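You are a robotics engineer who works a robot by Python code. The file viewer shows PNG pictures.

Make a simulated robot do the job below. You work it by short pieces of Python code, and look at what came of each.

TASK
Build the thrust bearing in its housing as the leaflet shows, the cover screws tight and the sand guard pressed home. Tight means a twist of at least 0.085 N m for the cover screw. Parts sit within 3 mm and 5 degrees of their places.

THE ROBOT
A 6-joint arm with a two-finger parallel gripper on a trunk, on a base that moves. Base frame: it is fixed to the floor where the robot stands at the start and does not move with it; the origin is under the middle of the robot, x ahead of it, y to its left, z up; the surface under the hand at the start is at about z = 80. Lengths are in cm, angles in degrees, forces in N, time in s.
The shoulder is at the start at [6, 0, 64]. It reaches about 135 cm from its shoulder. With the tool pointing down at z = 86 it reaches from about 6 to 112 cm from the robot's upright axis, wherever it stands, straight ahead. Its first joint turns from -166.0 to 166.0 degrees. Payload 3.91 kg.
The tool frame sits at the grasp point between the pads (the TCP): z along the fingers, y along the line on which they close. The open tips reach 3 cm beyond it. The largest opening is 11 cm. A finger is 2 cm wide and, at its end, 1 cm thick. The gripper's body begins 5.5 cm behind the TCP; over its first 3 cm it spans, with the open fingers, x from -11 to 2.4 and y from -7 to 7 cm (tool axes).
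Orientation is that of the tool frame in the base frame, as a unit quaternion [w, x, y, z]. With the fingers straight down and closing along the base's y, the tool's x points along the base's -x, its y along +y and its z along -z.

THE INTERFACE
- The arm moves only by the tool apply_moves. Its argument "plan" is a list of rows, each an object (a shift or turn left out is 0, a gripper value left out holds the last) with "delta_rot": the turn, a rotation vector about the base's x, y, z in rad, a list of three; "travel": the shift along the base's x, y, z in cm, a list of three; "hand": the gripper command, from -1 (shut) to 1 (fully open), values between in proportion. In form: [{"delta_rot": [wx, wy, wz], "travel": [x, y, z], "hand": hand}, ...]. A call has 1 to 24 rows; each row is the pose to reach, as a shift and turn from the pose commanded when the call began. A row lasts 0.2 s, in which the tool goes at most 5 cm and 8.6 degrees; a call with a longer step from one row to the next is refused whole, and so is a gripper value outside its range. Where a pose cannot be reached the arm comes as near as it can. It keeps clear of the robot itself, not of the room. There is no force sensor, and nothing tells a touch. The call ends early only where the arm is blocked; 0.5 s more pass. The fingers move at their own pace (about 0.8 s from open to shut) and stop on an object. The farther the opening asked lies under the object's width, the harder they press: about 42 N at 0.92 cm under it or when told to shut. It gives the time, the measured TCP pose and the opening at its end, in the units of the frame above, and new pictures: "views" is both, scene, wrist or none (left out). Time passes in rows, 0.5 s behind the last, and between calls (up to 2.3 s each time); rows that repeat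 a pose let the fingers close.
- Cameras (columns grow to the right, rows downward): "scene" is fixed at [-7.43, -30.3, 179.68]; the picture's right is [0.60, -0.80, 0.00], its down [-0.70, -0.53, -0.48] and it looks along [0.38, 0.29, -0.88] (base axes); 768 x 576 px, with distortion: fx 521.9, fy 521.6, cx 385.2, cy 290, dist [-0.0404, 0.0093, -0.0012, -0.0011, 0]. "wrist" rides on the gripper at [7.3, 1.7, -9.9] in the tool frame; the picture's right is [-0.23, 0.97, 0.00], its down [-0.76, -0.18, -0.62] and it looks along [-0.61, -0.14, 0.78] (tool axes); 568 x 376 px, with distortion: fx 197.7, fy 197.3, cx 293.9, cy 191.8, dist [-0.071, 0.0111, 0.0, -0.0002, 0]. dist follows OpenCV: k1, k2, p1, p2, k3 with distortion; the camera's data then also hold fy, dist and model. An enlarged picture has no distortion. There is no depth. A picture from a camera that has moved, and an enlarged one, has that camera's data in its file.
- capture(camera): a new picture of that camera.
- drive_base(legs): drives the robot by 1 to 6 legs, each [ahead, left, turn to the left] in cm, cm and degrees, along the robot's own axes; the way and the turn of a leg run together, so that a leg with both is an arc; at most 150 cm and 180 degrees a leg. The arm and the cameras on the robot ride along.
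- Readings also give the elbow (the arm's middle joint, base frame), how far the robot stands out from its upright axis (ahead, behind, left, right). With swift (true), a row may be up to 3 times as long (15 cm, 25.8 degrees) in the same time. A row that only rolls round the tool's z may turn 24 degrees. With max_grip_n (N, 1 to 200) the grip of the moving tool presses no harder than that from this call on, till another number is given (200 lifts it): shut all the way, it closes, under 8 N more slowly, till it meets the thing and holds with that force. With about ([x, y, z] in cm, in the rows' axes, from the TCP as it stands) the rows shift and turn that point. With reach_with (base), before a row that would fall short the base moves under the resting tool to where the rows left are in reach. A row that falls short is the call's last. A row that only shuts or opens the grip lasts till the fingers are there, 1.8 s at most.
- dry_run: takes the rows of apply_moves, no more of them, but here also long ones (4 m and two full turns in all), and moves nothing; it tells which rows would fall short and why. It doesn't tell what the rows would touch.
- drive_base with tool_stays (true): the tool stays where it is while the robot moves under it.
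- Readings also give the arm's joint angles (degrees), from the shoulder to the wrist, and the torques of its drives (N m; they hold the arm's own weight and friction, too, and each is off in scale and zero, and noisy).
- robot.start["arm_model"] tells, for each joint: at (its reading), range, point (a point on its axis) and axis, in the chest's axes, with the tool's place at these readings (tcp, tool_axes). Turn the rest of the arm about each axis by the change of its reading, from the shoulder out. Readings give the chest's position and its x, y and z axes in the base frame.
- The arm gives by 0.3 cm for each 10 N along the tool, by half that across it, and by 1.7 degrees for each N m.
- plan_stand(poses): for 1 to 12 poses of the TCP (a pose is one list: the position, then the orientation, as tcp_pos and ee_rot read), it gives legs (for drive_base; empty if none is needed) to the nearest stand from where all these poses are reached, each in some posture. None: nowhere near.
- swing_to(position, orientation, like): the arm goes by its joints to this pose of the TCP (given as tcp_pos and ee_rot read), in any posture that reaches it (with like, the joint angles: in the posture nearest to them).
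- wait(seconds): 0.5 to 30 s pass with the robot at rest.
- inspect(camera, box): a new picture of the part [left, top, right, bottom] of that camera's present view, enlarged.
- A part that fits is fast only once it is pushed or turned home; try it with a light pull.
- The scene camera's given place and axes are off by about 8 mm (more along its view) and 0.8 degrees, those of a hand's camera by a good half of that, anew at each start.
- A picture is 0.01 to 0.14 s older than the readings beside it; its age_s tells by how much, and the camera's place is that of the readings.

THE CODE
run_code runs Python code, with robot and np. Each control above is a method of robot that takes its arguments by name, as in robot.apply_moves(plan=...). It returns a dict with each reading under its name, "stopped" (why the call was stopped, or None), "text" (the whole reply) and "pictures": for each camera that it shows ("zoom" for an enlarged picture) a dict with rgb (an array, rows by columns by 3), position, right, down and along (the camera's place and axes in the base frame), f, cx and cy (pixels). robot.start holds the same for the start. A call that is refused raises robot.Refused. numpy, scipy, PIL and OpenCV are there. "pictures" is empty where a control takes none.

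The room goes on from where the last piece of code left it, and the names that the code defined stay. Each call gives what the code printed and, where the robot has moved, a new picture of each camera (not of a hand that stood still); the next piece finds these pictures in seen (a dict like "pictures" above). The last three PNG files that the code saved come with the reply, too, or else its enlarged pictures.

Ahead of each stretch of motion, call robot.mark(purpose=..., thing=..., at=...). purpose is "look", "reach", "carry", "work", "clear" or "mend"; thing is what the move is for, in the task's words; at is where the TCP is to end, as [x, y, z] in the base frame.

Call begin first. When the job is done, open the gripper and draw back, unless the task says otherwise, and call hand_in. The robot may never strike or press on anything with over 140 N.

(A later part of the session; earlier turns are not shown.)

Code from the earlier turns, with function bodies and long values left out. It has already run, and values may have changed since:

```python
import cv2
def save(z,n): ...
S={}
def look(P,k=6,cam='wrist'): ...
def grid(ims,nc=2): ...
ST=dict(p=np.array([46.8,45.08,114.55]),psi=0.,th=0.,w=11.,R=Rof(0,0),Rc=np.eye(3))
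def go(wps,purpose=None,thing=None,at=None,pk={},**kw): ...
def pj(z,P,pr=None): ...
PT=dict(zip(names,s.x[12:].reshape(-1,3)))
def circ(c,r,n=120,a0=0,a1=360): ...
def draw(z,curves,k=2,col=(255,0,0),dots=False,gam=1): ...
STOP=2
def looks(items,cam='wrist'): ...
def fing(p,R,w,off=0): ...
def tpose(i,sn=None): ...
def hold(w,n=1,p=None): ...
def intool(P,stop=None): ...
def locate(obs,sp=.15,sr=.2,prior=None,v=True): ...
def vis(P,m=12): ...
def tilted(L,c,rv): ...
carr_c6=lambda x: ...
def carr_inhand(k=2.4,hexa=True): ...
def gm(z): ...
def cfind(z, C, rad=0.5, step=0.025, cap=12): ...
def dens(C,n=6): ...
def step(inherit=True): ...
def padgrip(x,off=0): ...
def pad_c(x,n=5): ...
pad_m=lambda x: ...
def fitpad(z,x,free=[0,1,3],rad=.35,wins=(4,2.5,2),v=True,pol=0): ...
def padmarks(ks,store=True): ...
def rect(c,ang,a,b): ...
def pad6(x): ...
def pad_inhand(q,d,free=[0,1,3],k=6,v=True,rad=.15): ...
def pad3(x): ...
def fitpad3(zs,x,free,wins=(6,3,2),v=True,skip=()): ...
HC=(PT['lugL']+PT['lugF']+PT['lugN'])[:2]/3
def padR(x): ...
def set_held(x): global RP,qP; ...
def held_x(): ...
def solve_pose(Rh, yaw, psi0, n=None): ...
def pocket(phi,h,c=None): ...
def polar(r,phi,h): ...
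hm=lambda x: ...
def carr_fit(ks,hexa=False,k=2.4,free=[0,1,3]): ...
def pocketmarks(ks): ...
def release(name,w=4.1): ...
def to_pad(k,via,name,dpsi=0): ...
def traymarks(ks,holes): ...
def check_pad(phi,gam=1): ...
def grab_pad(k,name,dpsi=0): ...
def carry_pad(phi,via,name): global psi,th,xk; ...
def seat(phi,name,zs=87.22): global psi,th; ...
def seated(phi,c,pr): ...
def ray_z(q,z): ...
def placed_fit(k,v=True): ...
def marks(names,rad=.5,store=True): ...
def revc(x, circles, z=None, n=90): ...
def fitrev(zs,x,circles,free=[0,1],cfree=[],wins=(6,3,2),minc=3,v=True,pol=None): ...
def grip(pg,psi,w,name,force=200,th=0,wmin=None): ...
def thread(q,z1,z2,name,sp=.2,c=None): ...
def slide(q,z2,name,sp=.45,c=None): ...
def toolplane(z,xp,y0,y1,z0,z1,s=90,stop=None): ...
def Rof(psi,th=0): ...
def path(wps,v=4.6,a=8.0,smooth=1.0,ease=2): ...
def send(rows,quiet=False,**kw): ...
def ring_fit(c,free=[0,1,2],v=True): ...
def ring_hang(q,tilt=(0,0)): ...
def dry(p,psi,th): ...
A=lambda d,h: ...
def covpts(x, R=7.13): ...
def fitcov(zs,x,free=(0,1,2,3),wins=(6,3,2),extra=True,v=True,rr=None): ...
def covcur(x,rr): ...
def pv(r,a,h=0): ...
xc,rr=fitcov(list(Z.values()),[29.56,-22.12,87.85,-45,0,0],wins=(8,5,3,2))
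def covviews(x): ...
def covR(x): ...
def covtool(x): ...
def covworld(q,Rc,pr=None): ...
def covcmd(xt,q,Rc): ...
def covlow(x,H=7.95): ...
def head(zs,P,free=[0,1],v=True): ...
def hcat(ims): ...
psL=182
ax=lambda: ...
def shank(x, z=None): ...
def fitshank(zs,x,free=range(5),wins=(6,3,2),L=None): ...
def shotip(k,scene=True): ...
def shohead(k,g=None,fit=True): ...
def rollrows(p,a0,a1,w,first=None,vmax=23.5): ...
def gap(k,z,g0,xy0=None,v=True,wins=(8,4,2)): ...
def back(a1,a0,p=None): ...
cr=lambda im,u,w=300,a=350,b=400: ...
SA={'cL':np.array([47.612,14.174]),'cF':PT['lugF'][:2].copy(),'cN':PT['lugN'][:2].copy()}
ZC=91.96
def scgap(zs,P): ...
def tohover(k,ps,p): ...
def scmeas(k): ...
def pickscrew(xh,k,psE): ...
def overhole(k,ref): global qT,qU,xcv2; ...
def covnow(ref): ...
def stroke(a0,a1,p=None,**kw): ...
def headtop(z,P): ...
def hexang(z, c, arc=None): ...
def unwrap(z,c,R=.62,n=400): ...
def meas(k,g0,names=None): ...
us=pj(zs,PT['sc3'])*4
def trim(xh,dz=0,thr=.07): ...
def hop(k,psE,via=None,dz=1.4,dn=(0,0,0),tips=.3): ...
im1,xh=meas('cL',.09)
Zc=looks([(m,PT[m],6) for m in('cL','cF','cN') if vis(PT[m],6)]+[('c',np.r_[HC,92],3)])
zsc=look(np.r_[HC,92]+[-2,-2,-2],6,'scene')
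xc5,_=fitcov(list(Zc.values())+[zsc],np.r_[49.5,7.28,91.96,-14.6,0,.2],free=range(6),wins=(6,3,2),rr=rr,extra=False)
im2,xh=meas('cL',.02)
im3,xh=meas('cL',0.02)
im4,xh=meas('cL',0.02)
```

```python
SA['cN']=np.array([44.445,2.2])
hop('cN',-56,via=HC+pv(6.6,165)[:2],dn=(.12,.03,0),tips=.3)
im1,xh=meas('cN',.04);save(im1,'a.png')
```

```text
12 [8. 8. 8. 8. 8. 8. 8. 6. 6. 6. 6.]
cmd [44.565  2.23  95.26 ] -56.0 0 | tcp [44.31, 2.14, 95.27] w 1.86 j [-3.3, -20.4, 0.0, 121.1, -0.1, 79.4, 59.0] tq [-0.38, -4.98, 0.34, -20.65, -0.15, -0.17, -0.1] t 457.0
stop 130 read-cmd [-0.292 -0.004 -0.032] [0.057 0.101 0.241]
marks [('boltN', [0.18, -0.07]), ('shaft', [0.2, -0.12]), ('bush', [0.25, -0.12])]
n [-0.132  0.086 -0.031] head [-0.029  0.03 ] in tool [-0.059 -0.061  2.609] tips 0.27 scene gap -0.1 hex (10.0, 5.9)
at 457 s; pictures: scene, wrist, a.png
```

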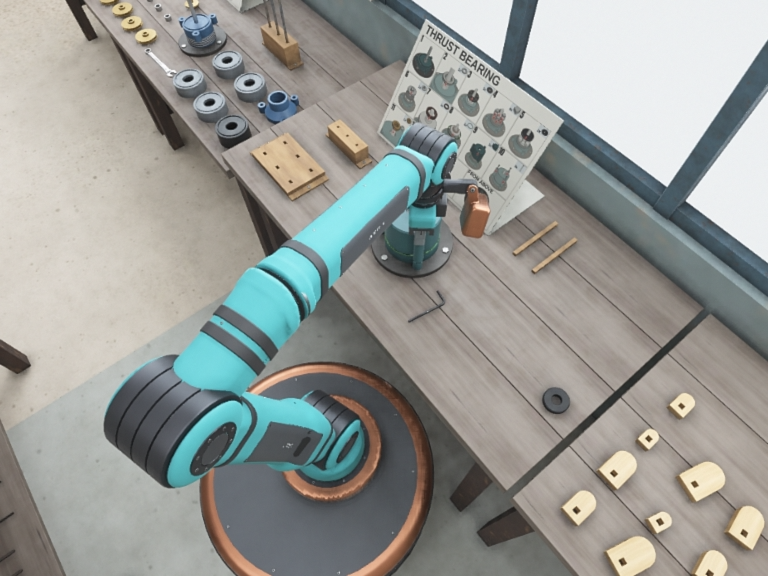

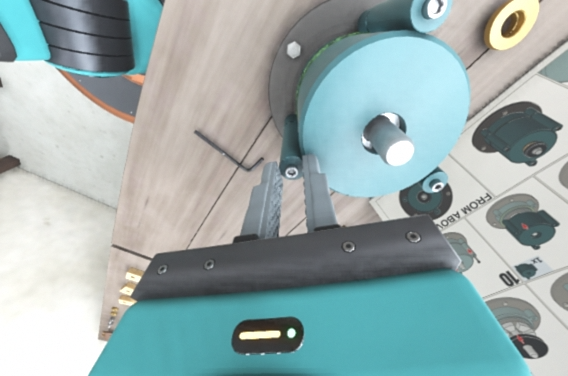

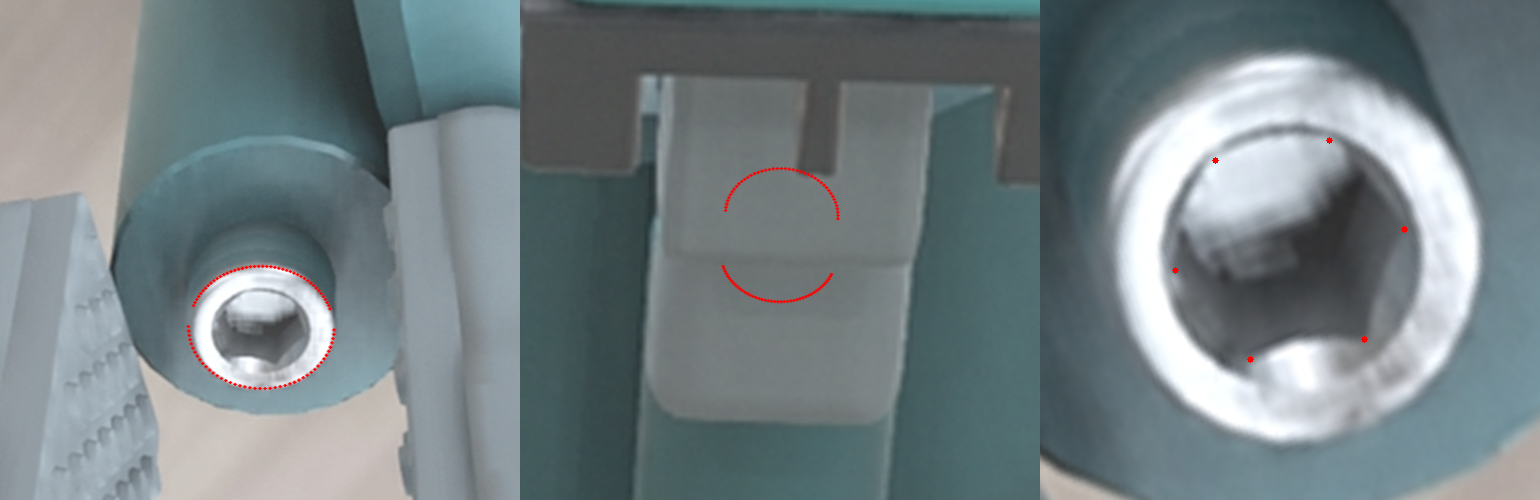

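```python
robot.mark(purpose='work',thing='cover screw',at=[44.4,2.2,95.3])
stroke(-56,-146)
im2,xh=meas('cN',.04);save(np.concatenate([im1,im2]),'a.png')
```

```text
stop 131 read-cmd [-0.103 -0.007  0.033] [-0.26  -0.157 -0.239]
end of stroke: w 0.8 j7 149.5 tq [-0.63, -5.45, 0.72, -20.95, 0.23, 0.41, -0.02] z 95.27 None
marks []
n [-0.  0. -0.] head [ 0.011 -0.01 ] in tool [-0.113 -0.028  2.64 ] tips 0.3 scene gap 0.21 hex (31.0, 7.0)
at 459 s; pictures: scene, wrist, a.png
```

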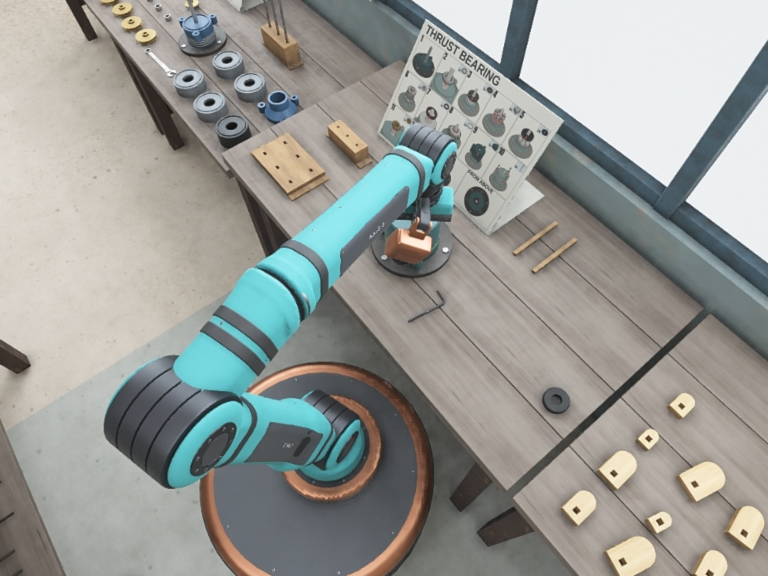

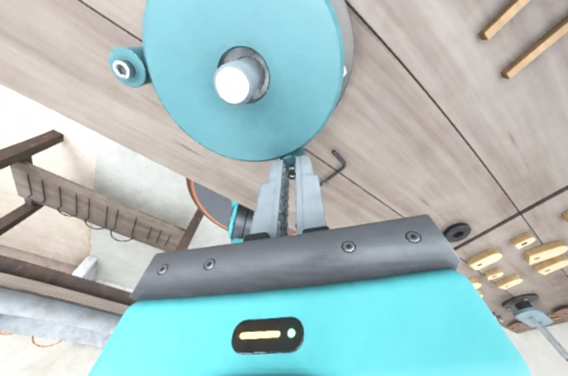

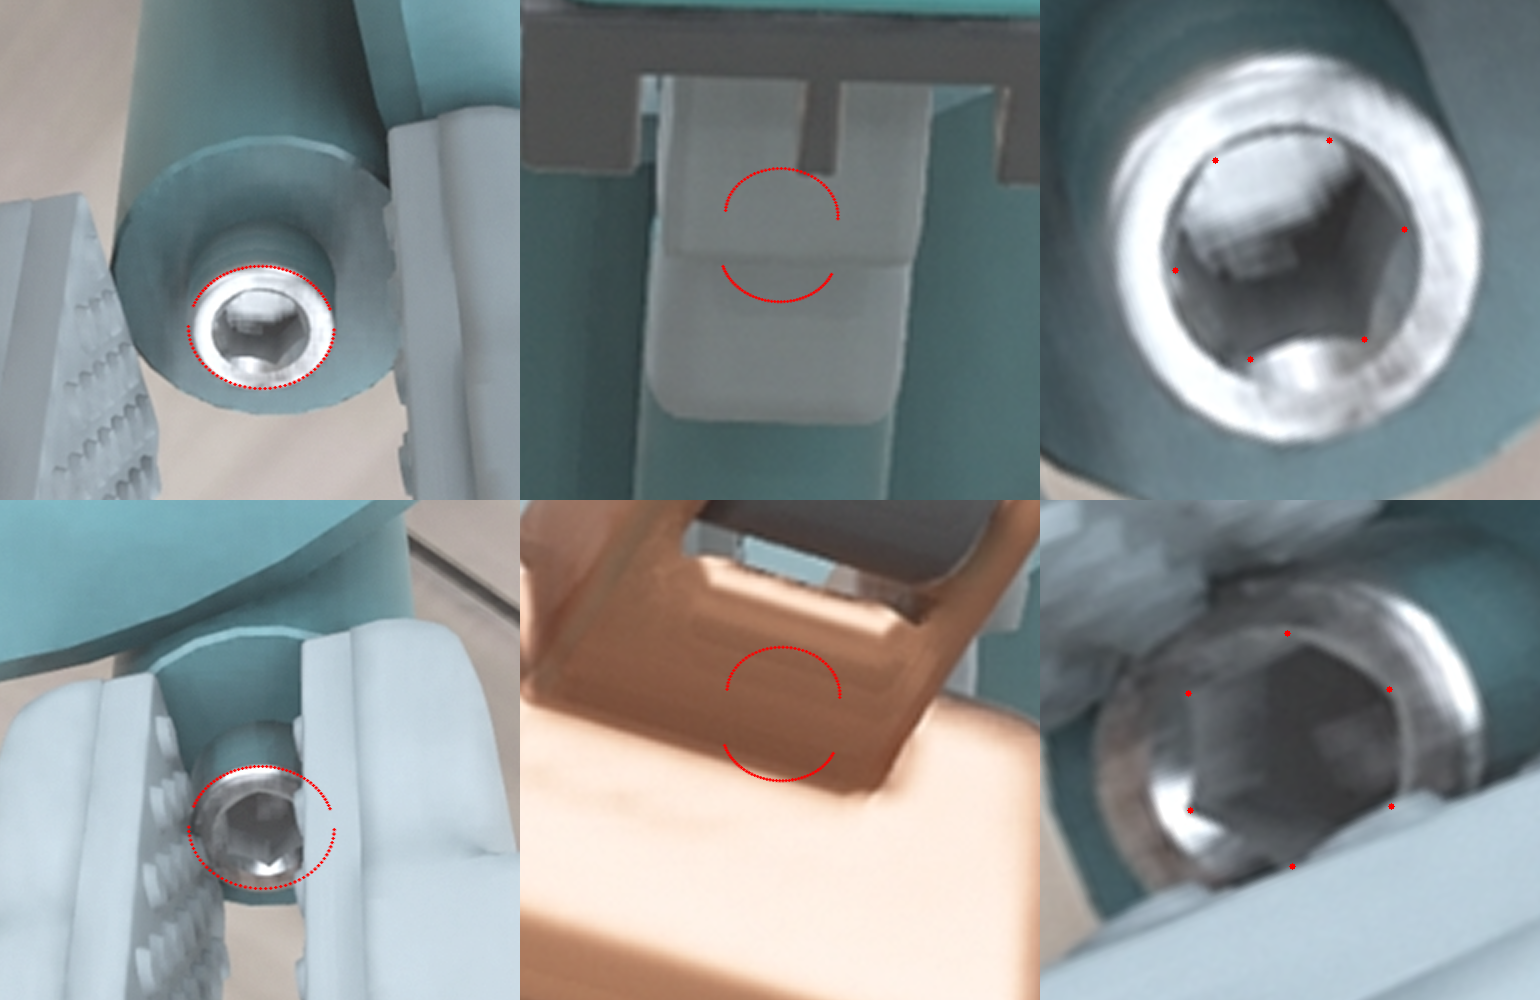

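```python
def hv(k):
    p_,R_=tpose(STOP);P=p_+R_@[0,0,2.6];z=looks([('t',P,6)])['t'];uv=pj(z,P).astype(int)
    return cv2.resize((255*(z['rgb']/255.)**.6).astype('u1')[uv[1]-70:uv[1]+55,uv[0]-60:uv[0]+60],None,fx=5,fy=5,interpolation=cv2.INTER_CUBIC)
a=hv('cN')
r=send([(ST['p'],-154.4,0,0),(ST['p'],-162.9,0,0)]);step(False)
b=hv('cN');im3,xh=meas('cN',.04)
save(hcat([a,b]),'a.png');save(np.concatenate([im2,im3]),'b.png')
```

```text
cmd [44.565  2.23  95.26 ] -162.9 0 | tcp [44.29, 2.13, 95.28] w 0.85 j [-3.4, -20.5, 0.0, 121.2, -0.4, 79.3, 166.2] tq [-0.61, -5.44, 0.08, -21.0, 0.16, 0.32, 0.05] t 460.4
stop 132 read-cmd [-0.111 -0.121 -0.016] [-0.473 -0.234  0.117]
marks [('boltR', [0.03, 0.08]), ('shaft', [0.1, 0.0])]
n [-0.034 -0.046  0.121] head [-0.042 -0.029] in tool [-0.124 -0.03   2.761] tips 0.42 scene gap 0.05 hex (20.0, 5.9)
at 460 s; pictures: scene, wrist, a.png, b.png
```

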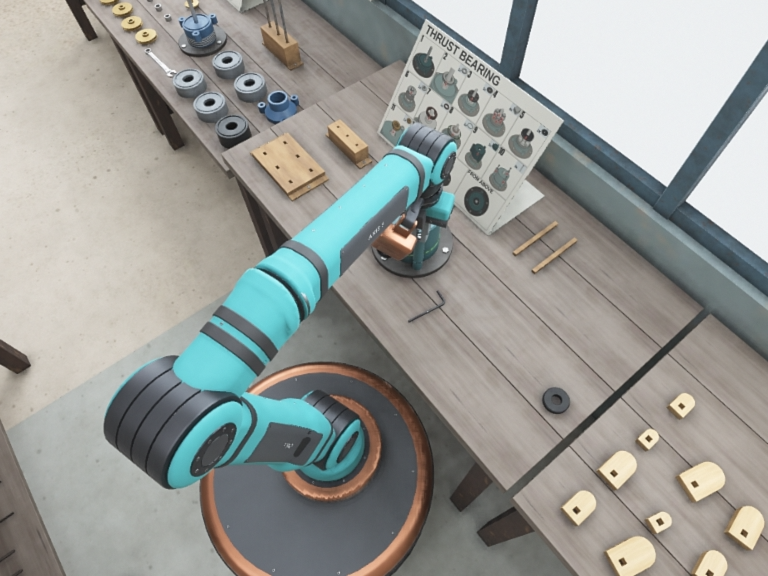

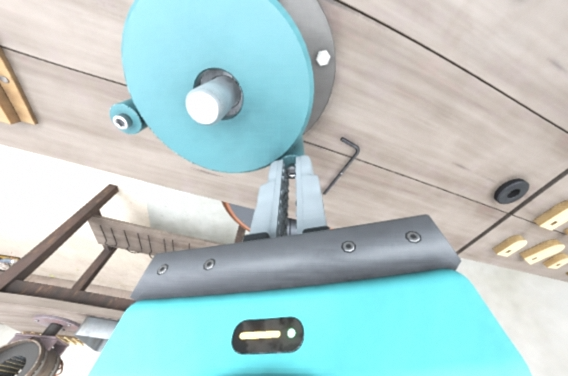

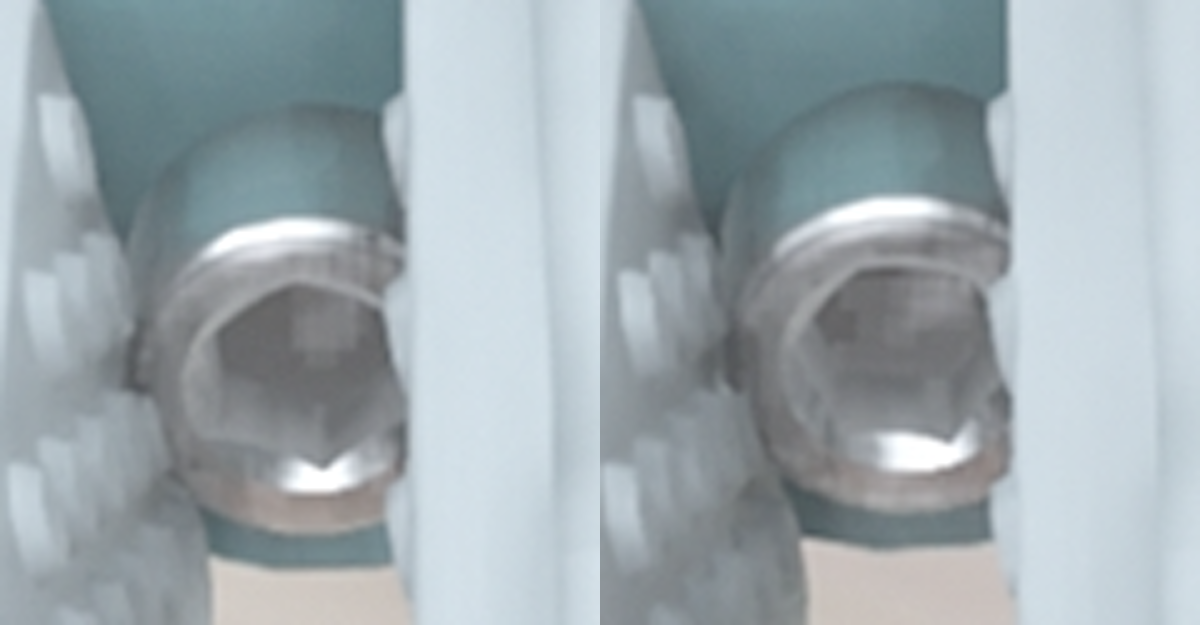

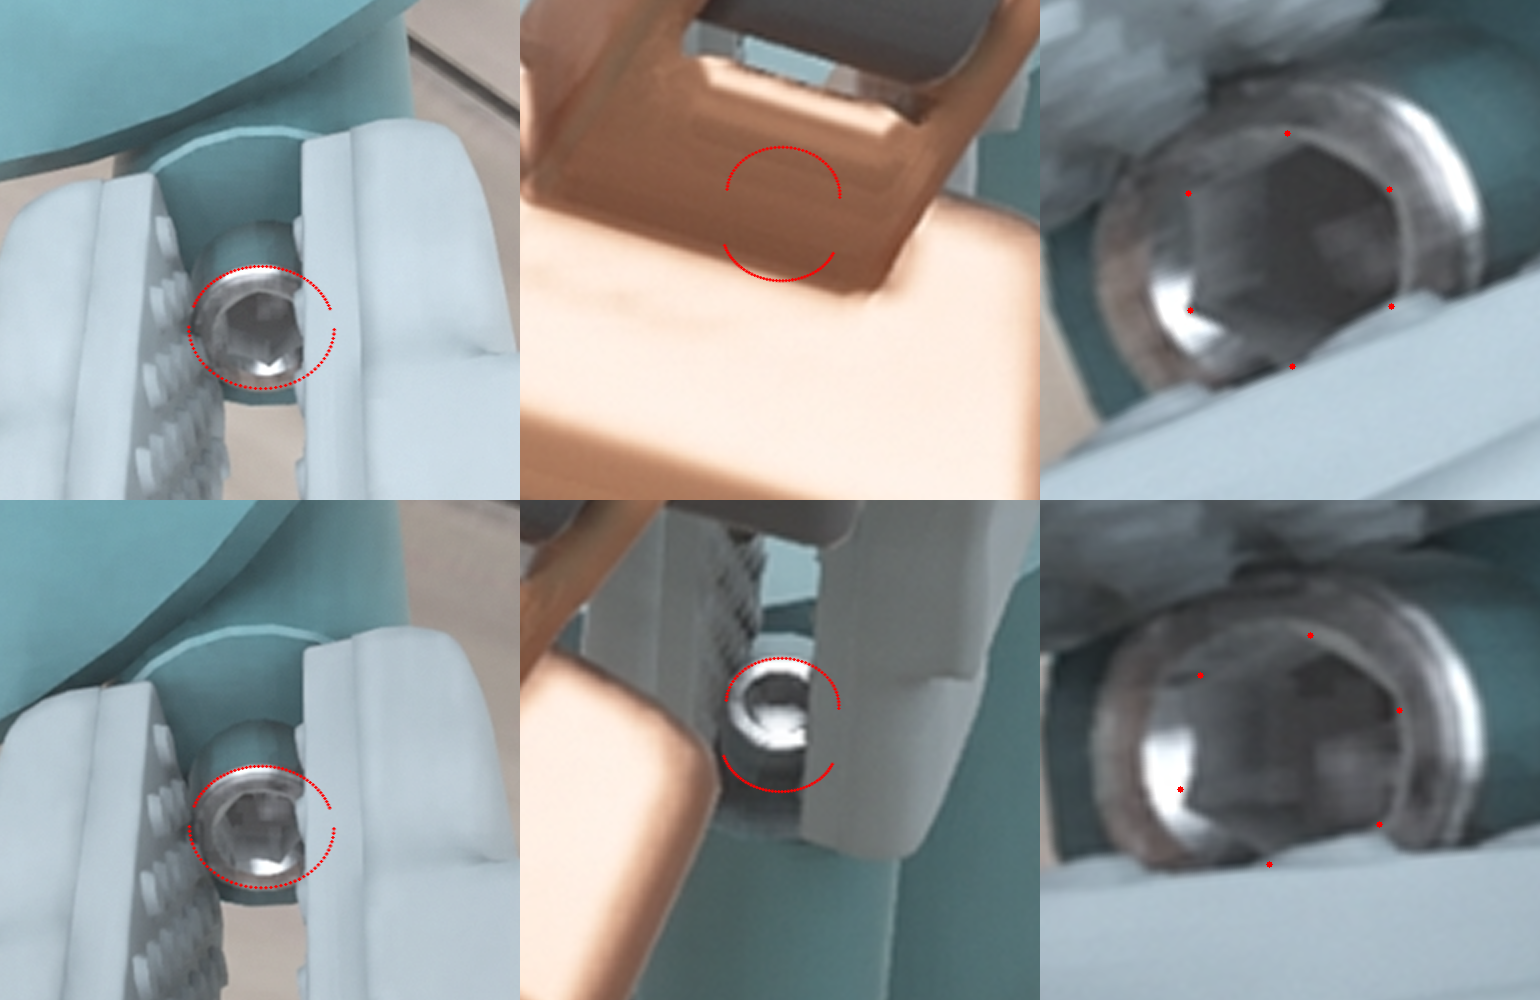

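```python
SA['cF']=np.array([56.36,5.43])
hop('cF',-85,via=HC+pv(6.6,-75)[:2],dn=(.13,-.04,0),tips=.28)
im1,xh=meas('cF',.04);save(im1,'a.png')
```

```text
11 [8. 8. 8. 8. 8. 8. 8. 6. 5. 2.]
cmd [56.49  5.39 95.24] -85.0 0 | tcp [56.19, 5.29, 95.2] w 1.84 j [-6.2, -8.4, 0.0, 111.3, -0.2, 77.0, 91.1] tq [-0.49, -16.83, -0.2, -20.55, -0.15, -0.07, -0.11] t 463.7
stop 133 read-cmd [-0.282  0.121 -0.049] [-0.077  0.078  0.161]
marks [('boltF', [0.15, -0.1]), ('shaft', [0.0, -0.2])]
n [-0.16   0.089 -0.204] head [-0.003  0.069] in tool [0.018 0.032 2.416] tips 0.08 scene gap -0.16 hex (5.0, 6.9)
at 464 s; pictures: scene, wrist, a.png
```

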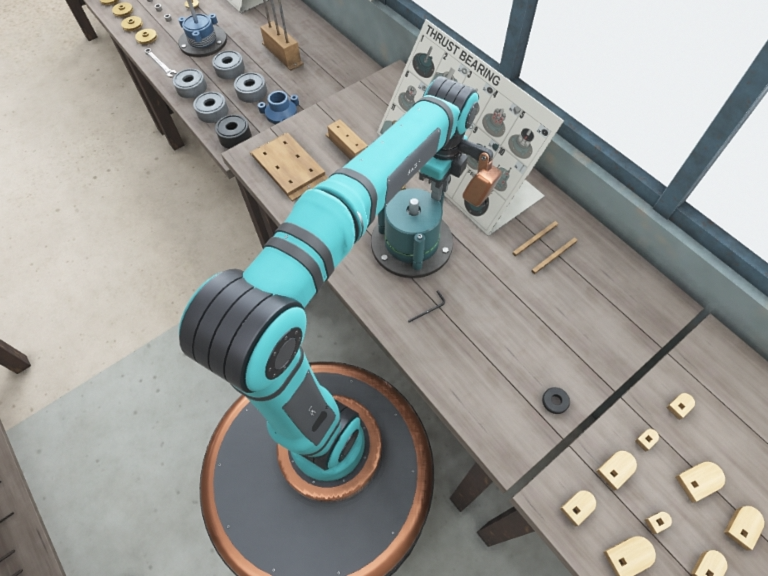

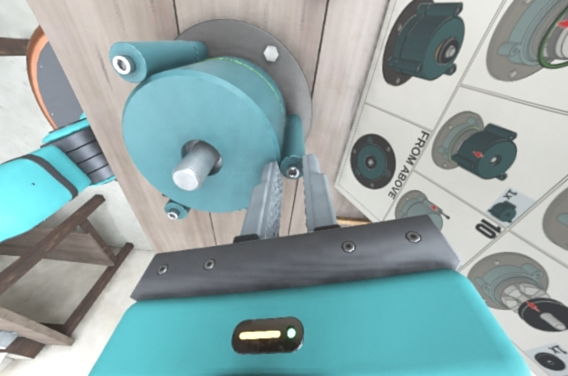

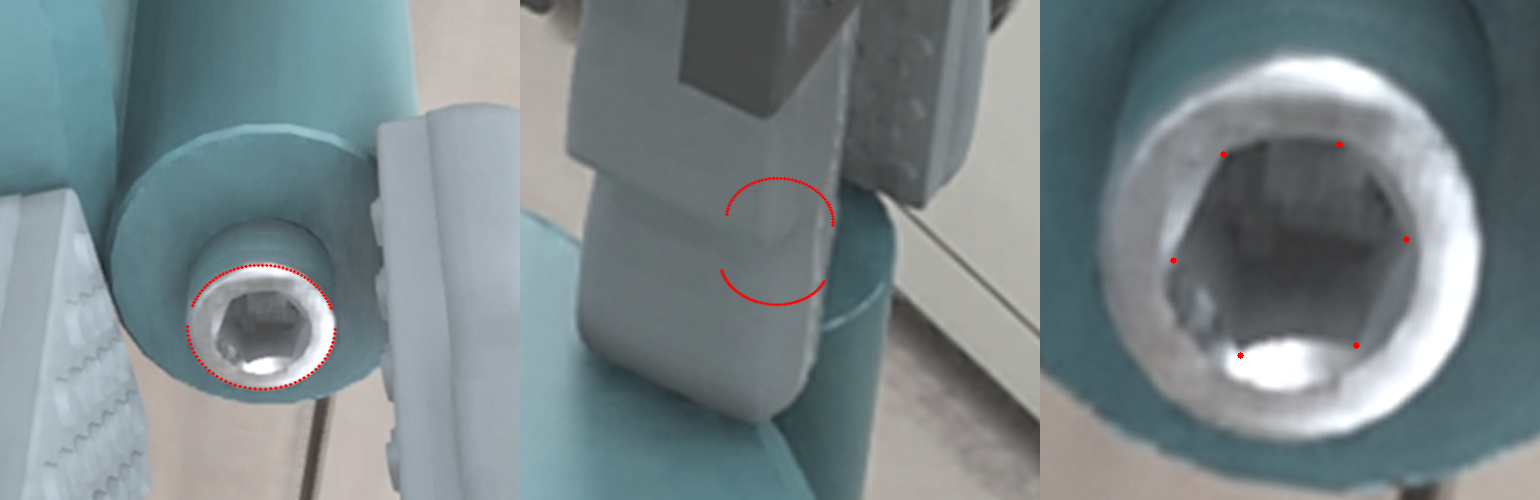

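```python
robot.mark(purpose='work',thing='cover screw',at=[56.4,5.4,95.2])
stroke(-85,-130)
im2,xh=meas('cF',.04);save(np.concatenate([im1,im2]),'a.png')
```

```text
stop 134 read-cmd [-0.188  0.036  0.039] [0.167 0.02  0.435]
end of stroke: w 0.89 j7 135.4 tq [0.55, -16.58, -0.09, -21.12, -0.37, -0.46, 0.07] z 95.25 None
marks [('boltF', [0.18, -0.07])]
n [-0.136  0.042  0.044] head [-0.076 -0.025] in tool [-0.065 -0.034  2.664] tips 0.32 scene gap 0.24 hex (2.0, 5.4)
at 466 s; pictures: scene, wrist, a.png
```

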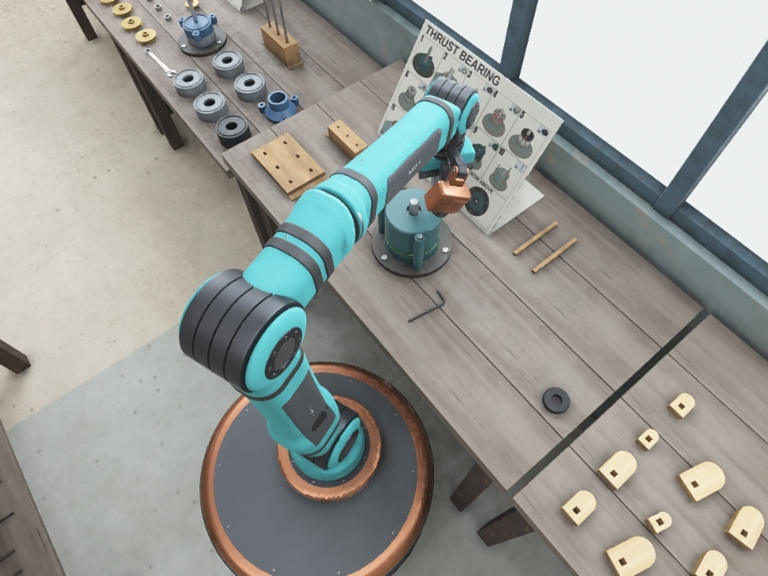

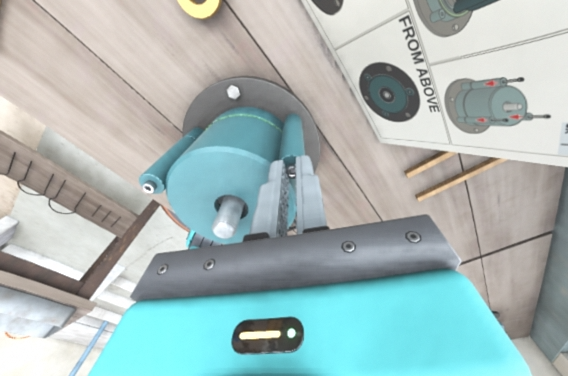

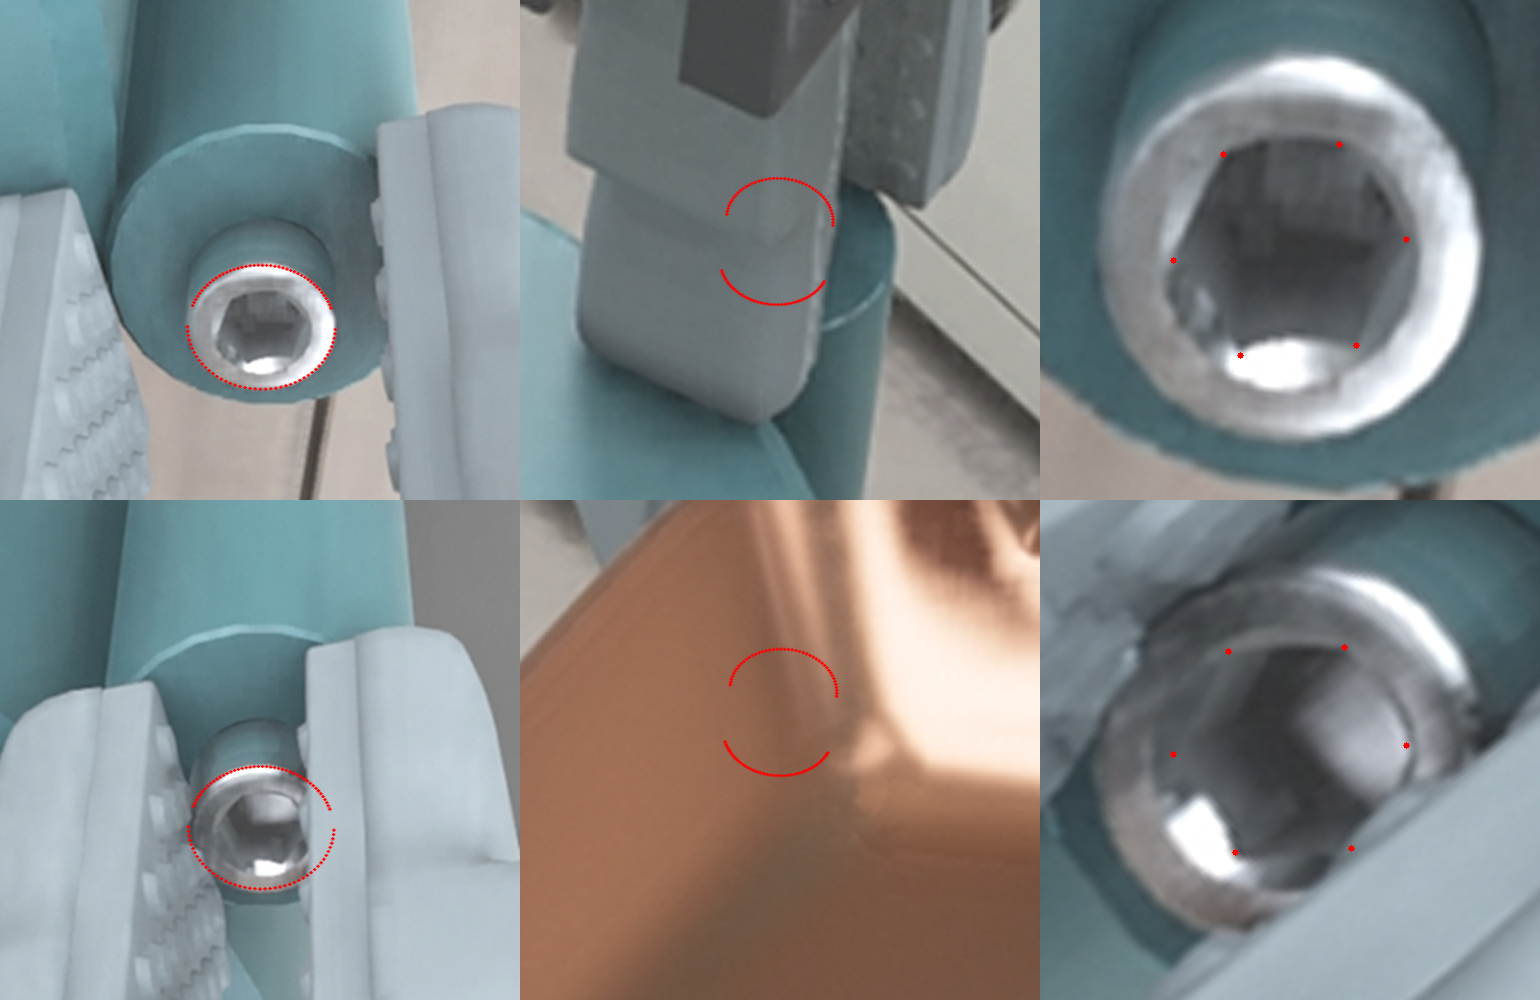

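```python
p_,R_=tpose(STOP);z=looks([('t',np.r_[SA['cF'],ZC+.26],6)])['t']
for g in (0,.05,.1,.2):
    H=p_+R_@[0,0,2.65];Lg=H-[0,0,.6+g]
    uv=pj(z,circ(Lg,1.094,200));u0=pj(z,H);print(g,330+(uv[:,1].min()-u0[1])*2)
zsc=look(np.r_[HC,92]+[-2,-2,-2],6,'scene')
for k in('cL','cN'):
    xs,_=fitrev([zsc],np.r_[SA[k],92.62],[(.475,-.04,'far:80'),(.47,-.04,'near:60')],free=[0,1],wins=(3,2))
Zc=looks([('L',np.r_[SA['cL'],88],3),('F',np.r_[SA['cF'],85],6),('lf',np.array([64,-3,86.]),3)])
save(hcat([draw(z,[],1) for z in Zc.values()]),'a.png')
us=pj(zsc,np.r_[SA['cN'],84])*5;ul=pj(zsc,np.r_[SA['cL'],84])*5
I=draw(zsc,[],5,gam=.6);save(hcat([cr(I,us,400,300,300),cr(I,ul,400,300,300)]),'b.png')
```

```text
0 134.43527851848341
0.05 130.73428774087984
0.1 127.05264247596165
0.2 119.74678491154663
Traceback (most recent call last):
  File "code161", line 7, in <module>
    xs,_=fitrev([zsc],np.r_[SA[k],92.62],[(.475,-.04,'far:80'),(.47,-.04,'near:60')],free=[0,1],wins=(3,2))
         ~~~~~~^^^^^^^^^^^^^^^^^^^^^^^^^^^^^^^^^^^^^^^^^^^^^^^^^^^^^^^^^^^^^^^^^^^^^^^^^^^^^^^^^^^^^^^^^^^^
  File "code70", line 28, in fitrev
    s=least_squares(f,np.r_[x[free],[cs[i,j] for i,j in cfree]],loss='cauchy',f_scale=max(.4,w/6));x,cs=un(s.x)
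  File "code70", line 27, in f
    return np.concatenate(r)
           ~~~~~~~~~~~~~~^^^
ValueError: need at least one array to concatenate
at 466 s; pictures: 1420_zoom.png, 1421_zoom.png
```

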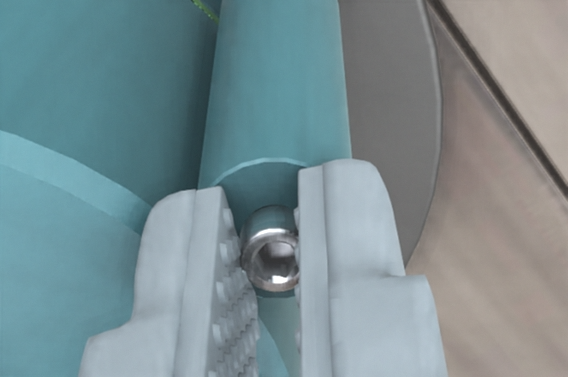

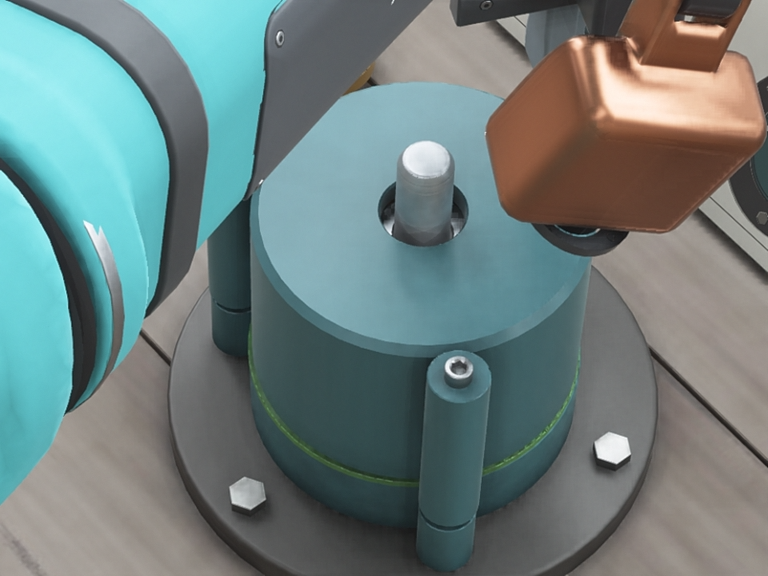

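```python
obs,V=marks(['boltF','shaft','bush'],rad=.4,store=False)
Zc=looks([('c',np.r_[HC,93],6),('w',np.r_[HC,92],3),('L',np.r_[SA['cL'],92],6)])
zsc=look(np.r_[HC,92]+[-2,-2,-2],6,'scene')
x1,_=fitrev([Zc['c']],PT['shaft'],[(.81,0,'all')],free=[0,1],wins=(8,4,2));x2,_=fitrev([zsc],PT['shaft'],[(.81,0,'all')],free=[0,1],wins=(4,2))
for zs_ in ([Zc['c']],[zsc]):
    xo,_=fitrev(zs_,np.r_[HC+[.08,.03],91.98],[(1.6,0,'all')],free=[0,1],wins=(6,3,2))
xo,_=fitrev([Zc['c'],zsc],np.r_[HC+[.08,.03],91.98],[(1.6,0,'all')],free=[0,1,2],wins=(6,3,2))
save(hcat([draw(Zc['c'],[circ(xo[:3],1.6),circ(np.r_[HC,91.98],1.0),circ(x1[:3],.81)],2),cr(draw(zsc,[circ(xo[:3],1.6),circ(np.r_[HC,91.98],1.0),circ(x2[:3],.81)],4),pj(zsc,xo[:3])*4,350,450,304)]),'a.png')
```

```text
marks [('boltF', [0.03, -0.02]), ('shaft', [-0.22, -0.02])]
[49.245  7.242 94.811  0.     0.   ] [[0.81, 0.0]] n [57] med 0.52
[49.528  7.3   94.811  0.     0.   ] [[0.81, 0.0]] n [87] med 0.2
[49.361  7.334 91.98   0.     0.   ] [[1.6, 0.0]] n [68] med 0.38
[49.56   7.322 91.98   0.     0.   ] [[1.6, 0.0]] n [76] med 0.28
[49.514  7.288 92.053  0.     0.   ] [[1.6, 0.0]] n [23, 77] med 0.34
at 466 s; pictures: a.png
```

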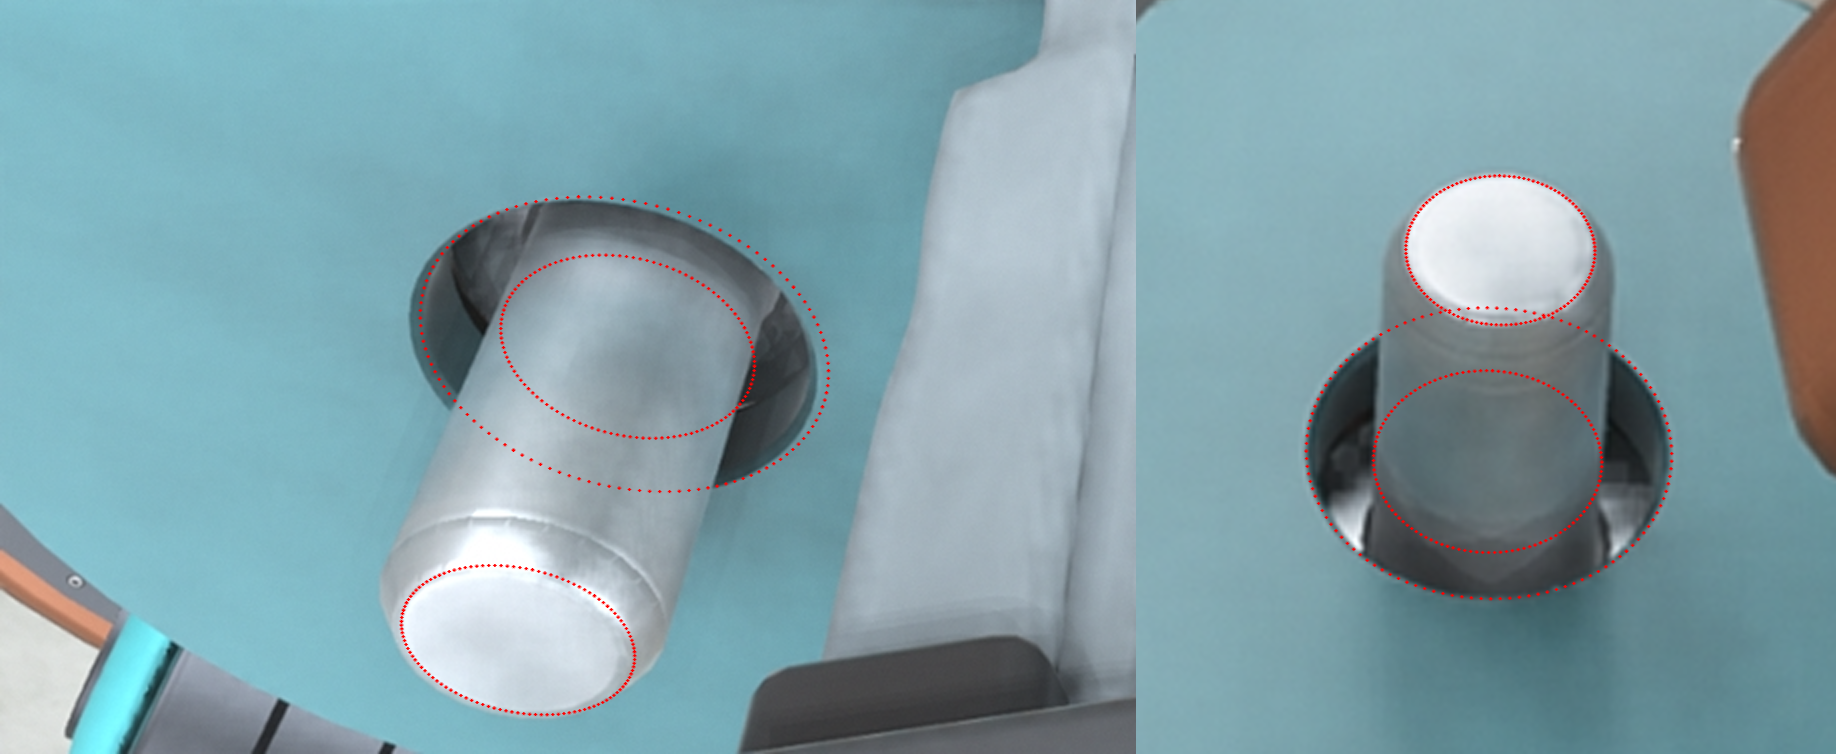

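```python
p=ST['p'].copy();psB=-82
robot.mark(purpose='clear',thing='cover screw',at=[56.4,5.4,97.5])
send(hold(2.2,1),quiet=True)
ph=np.r_[PT['bush'][:2]+[.13,0],81.45+3+1.8]
go([(p+[0,.2,2.0],-124,0,2.8,.4),(np.r_[60.3,17.5,95.5],-90,0,5.6,.9),(ph+[0,0,3],psB,0,5.6),(ph,psB,0,5.6,.5)],'reach','brass bush',at=[60.9,19.9,83.8],pk=dict(smooth=.8,ease=1.5));step(False)
obs,V=marks(['bush','boltF','boltR','boltN','shaft'],rad=.5,store=False);locate(obs)
Zb=looks([('b',PT['bush'],4),('F',np.r_[SA['cF'],85],6),('L',np.r_[SA['cL'],85],6),('w',np.r_[HC+[2,4],86],2)])
zsc=look(np.r_[HC,92]+[-2,-2,-2],6,'scene')
save(grid([draw(z,[circ(PT['bush'],2.06)]+fing(*tpose(STOP),5.6),1,gam=.8) for z in Zb.values()],2),'a.png');save(draw(zsc,[],2),'b.png')
```

```text
cmd [61.002 19.873 86.25 ] -82.0 0.0 | tcp [60.77, 19.83, 86.11] w 5.54 j [-20.0, 1.1, 0.0, 111.4, -0.2, 67.5, 102.2] tq [-0.75, -25.35, 0.13, -19.43, -0.16, -0.1, 0.0] t 469.4
stop 135 read-cmd [-0.244  0.076 -0.227] [-0.023  0.029 -0.197]
marks [('bush', [0.1, -0.2])]
located [-0.122  0.166 -0.072  0.02   0.016 -0.001] res px [0.]
at 469 s; pictures: scene, wrist, a.png, b.png
```

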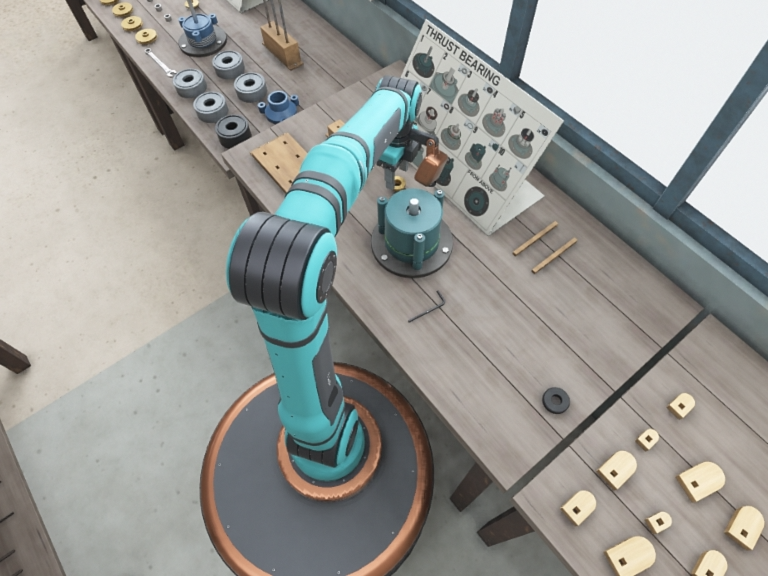

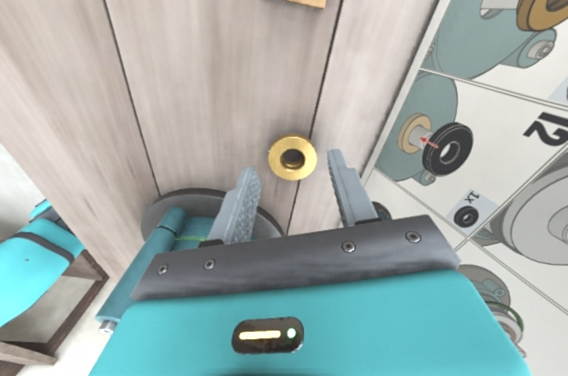

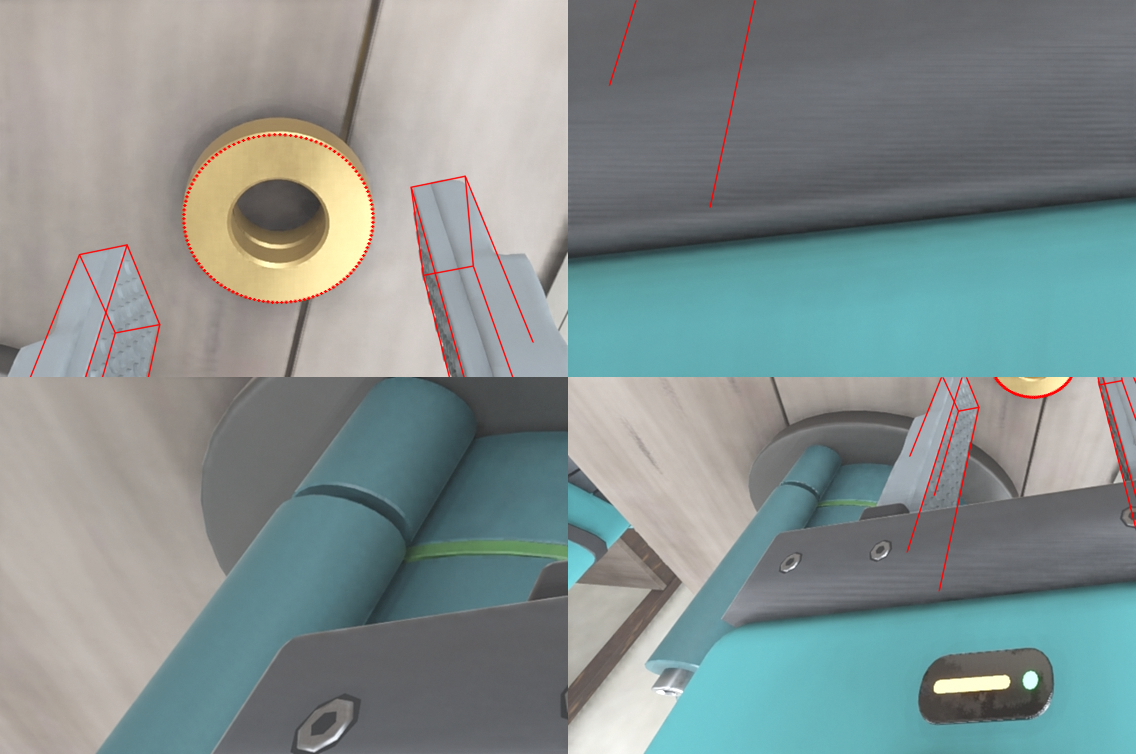

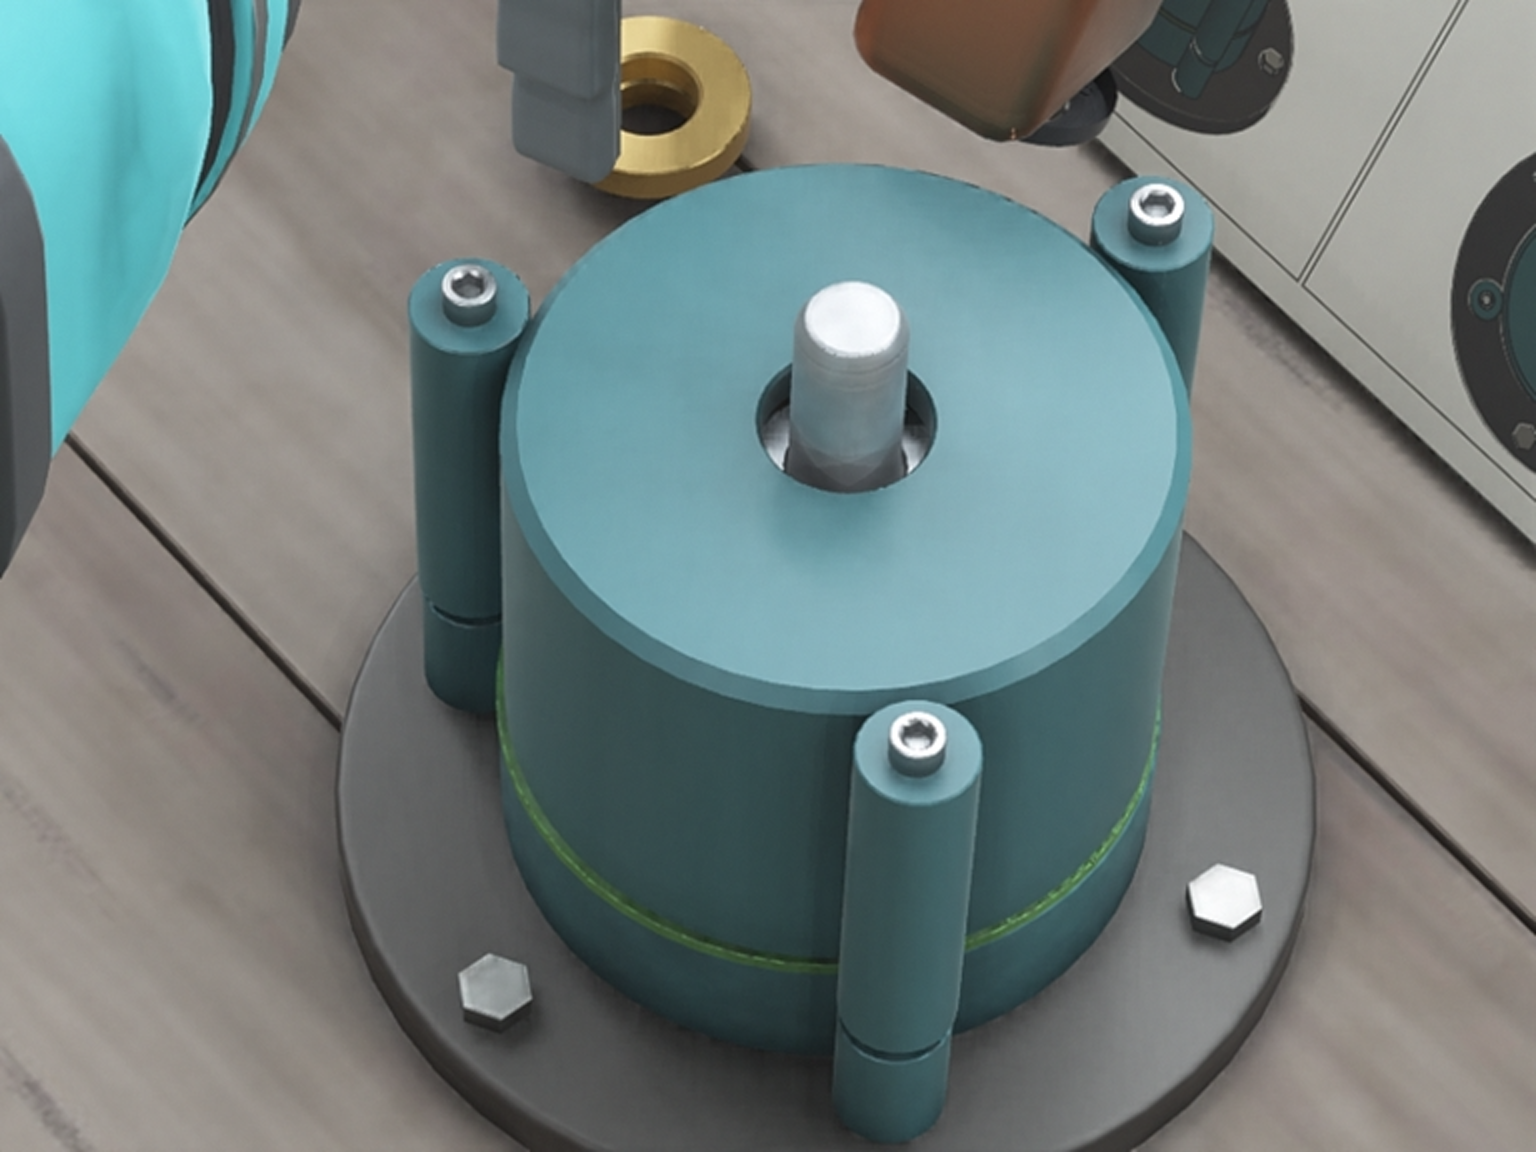

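```python
zb=looks([('b',PT['bush'],6)])['b'];zsb=look(PT['bush'],6,'scene')
BU=[(2.06,0,'all'),(2.13,-.72,'near:55'),(1.12,0,'all')]
xb,BU=fitrev([zb],PT['bush'],BU,free=[0,1],cfree=[(0,0),(1,1),(2,0)],wins=(6,3,2))
xb2,BU2=fitrev([zb,S['run']],xb,BU,free=[0,1,2],cfree=[(0,0),(1,1),(2,0)],wins=(3,2))
print(intool(xb[:3]))
save(hcat([draw(zb,revc(xb,BU,zb),2),cr(draw(S['run'],revc(xb,BU,S['run']),4),pj(S['run'],xb[:3])*4,350,377,377)]),'a.png')
```

```text
[60.872 19.872 81.447  0.     0.   ] [[2.066, 0.0], [2.13, -0.705], [1.121, 0.0]] n [79, 45, 68] med 0.13
[60.873 19.875 81.454  0.     0.   ] [[2.065, 0.0], [2.13, -0.701], [1.119, 0.0]] n [80, 45, 68, 90, 45, 74] med 0.19
[-0.166 -0.03   4.731]
at 469 s; pictures: a.png
```

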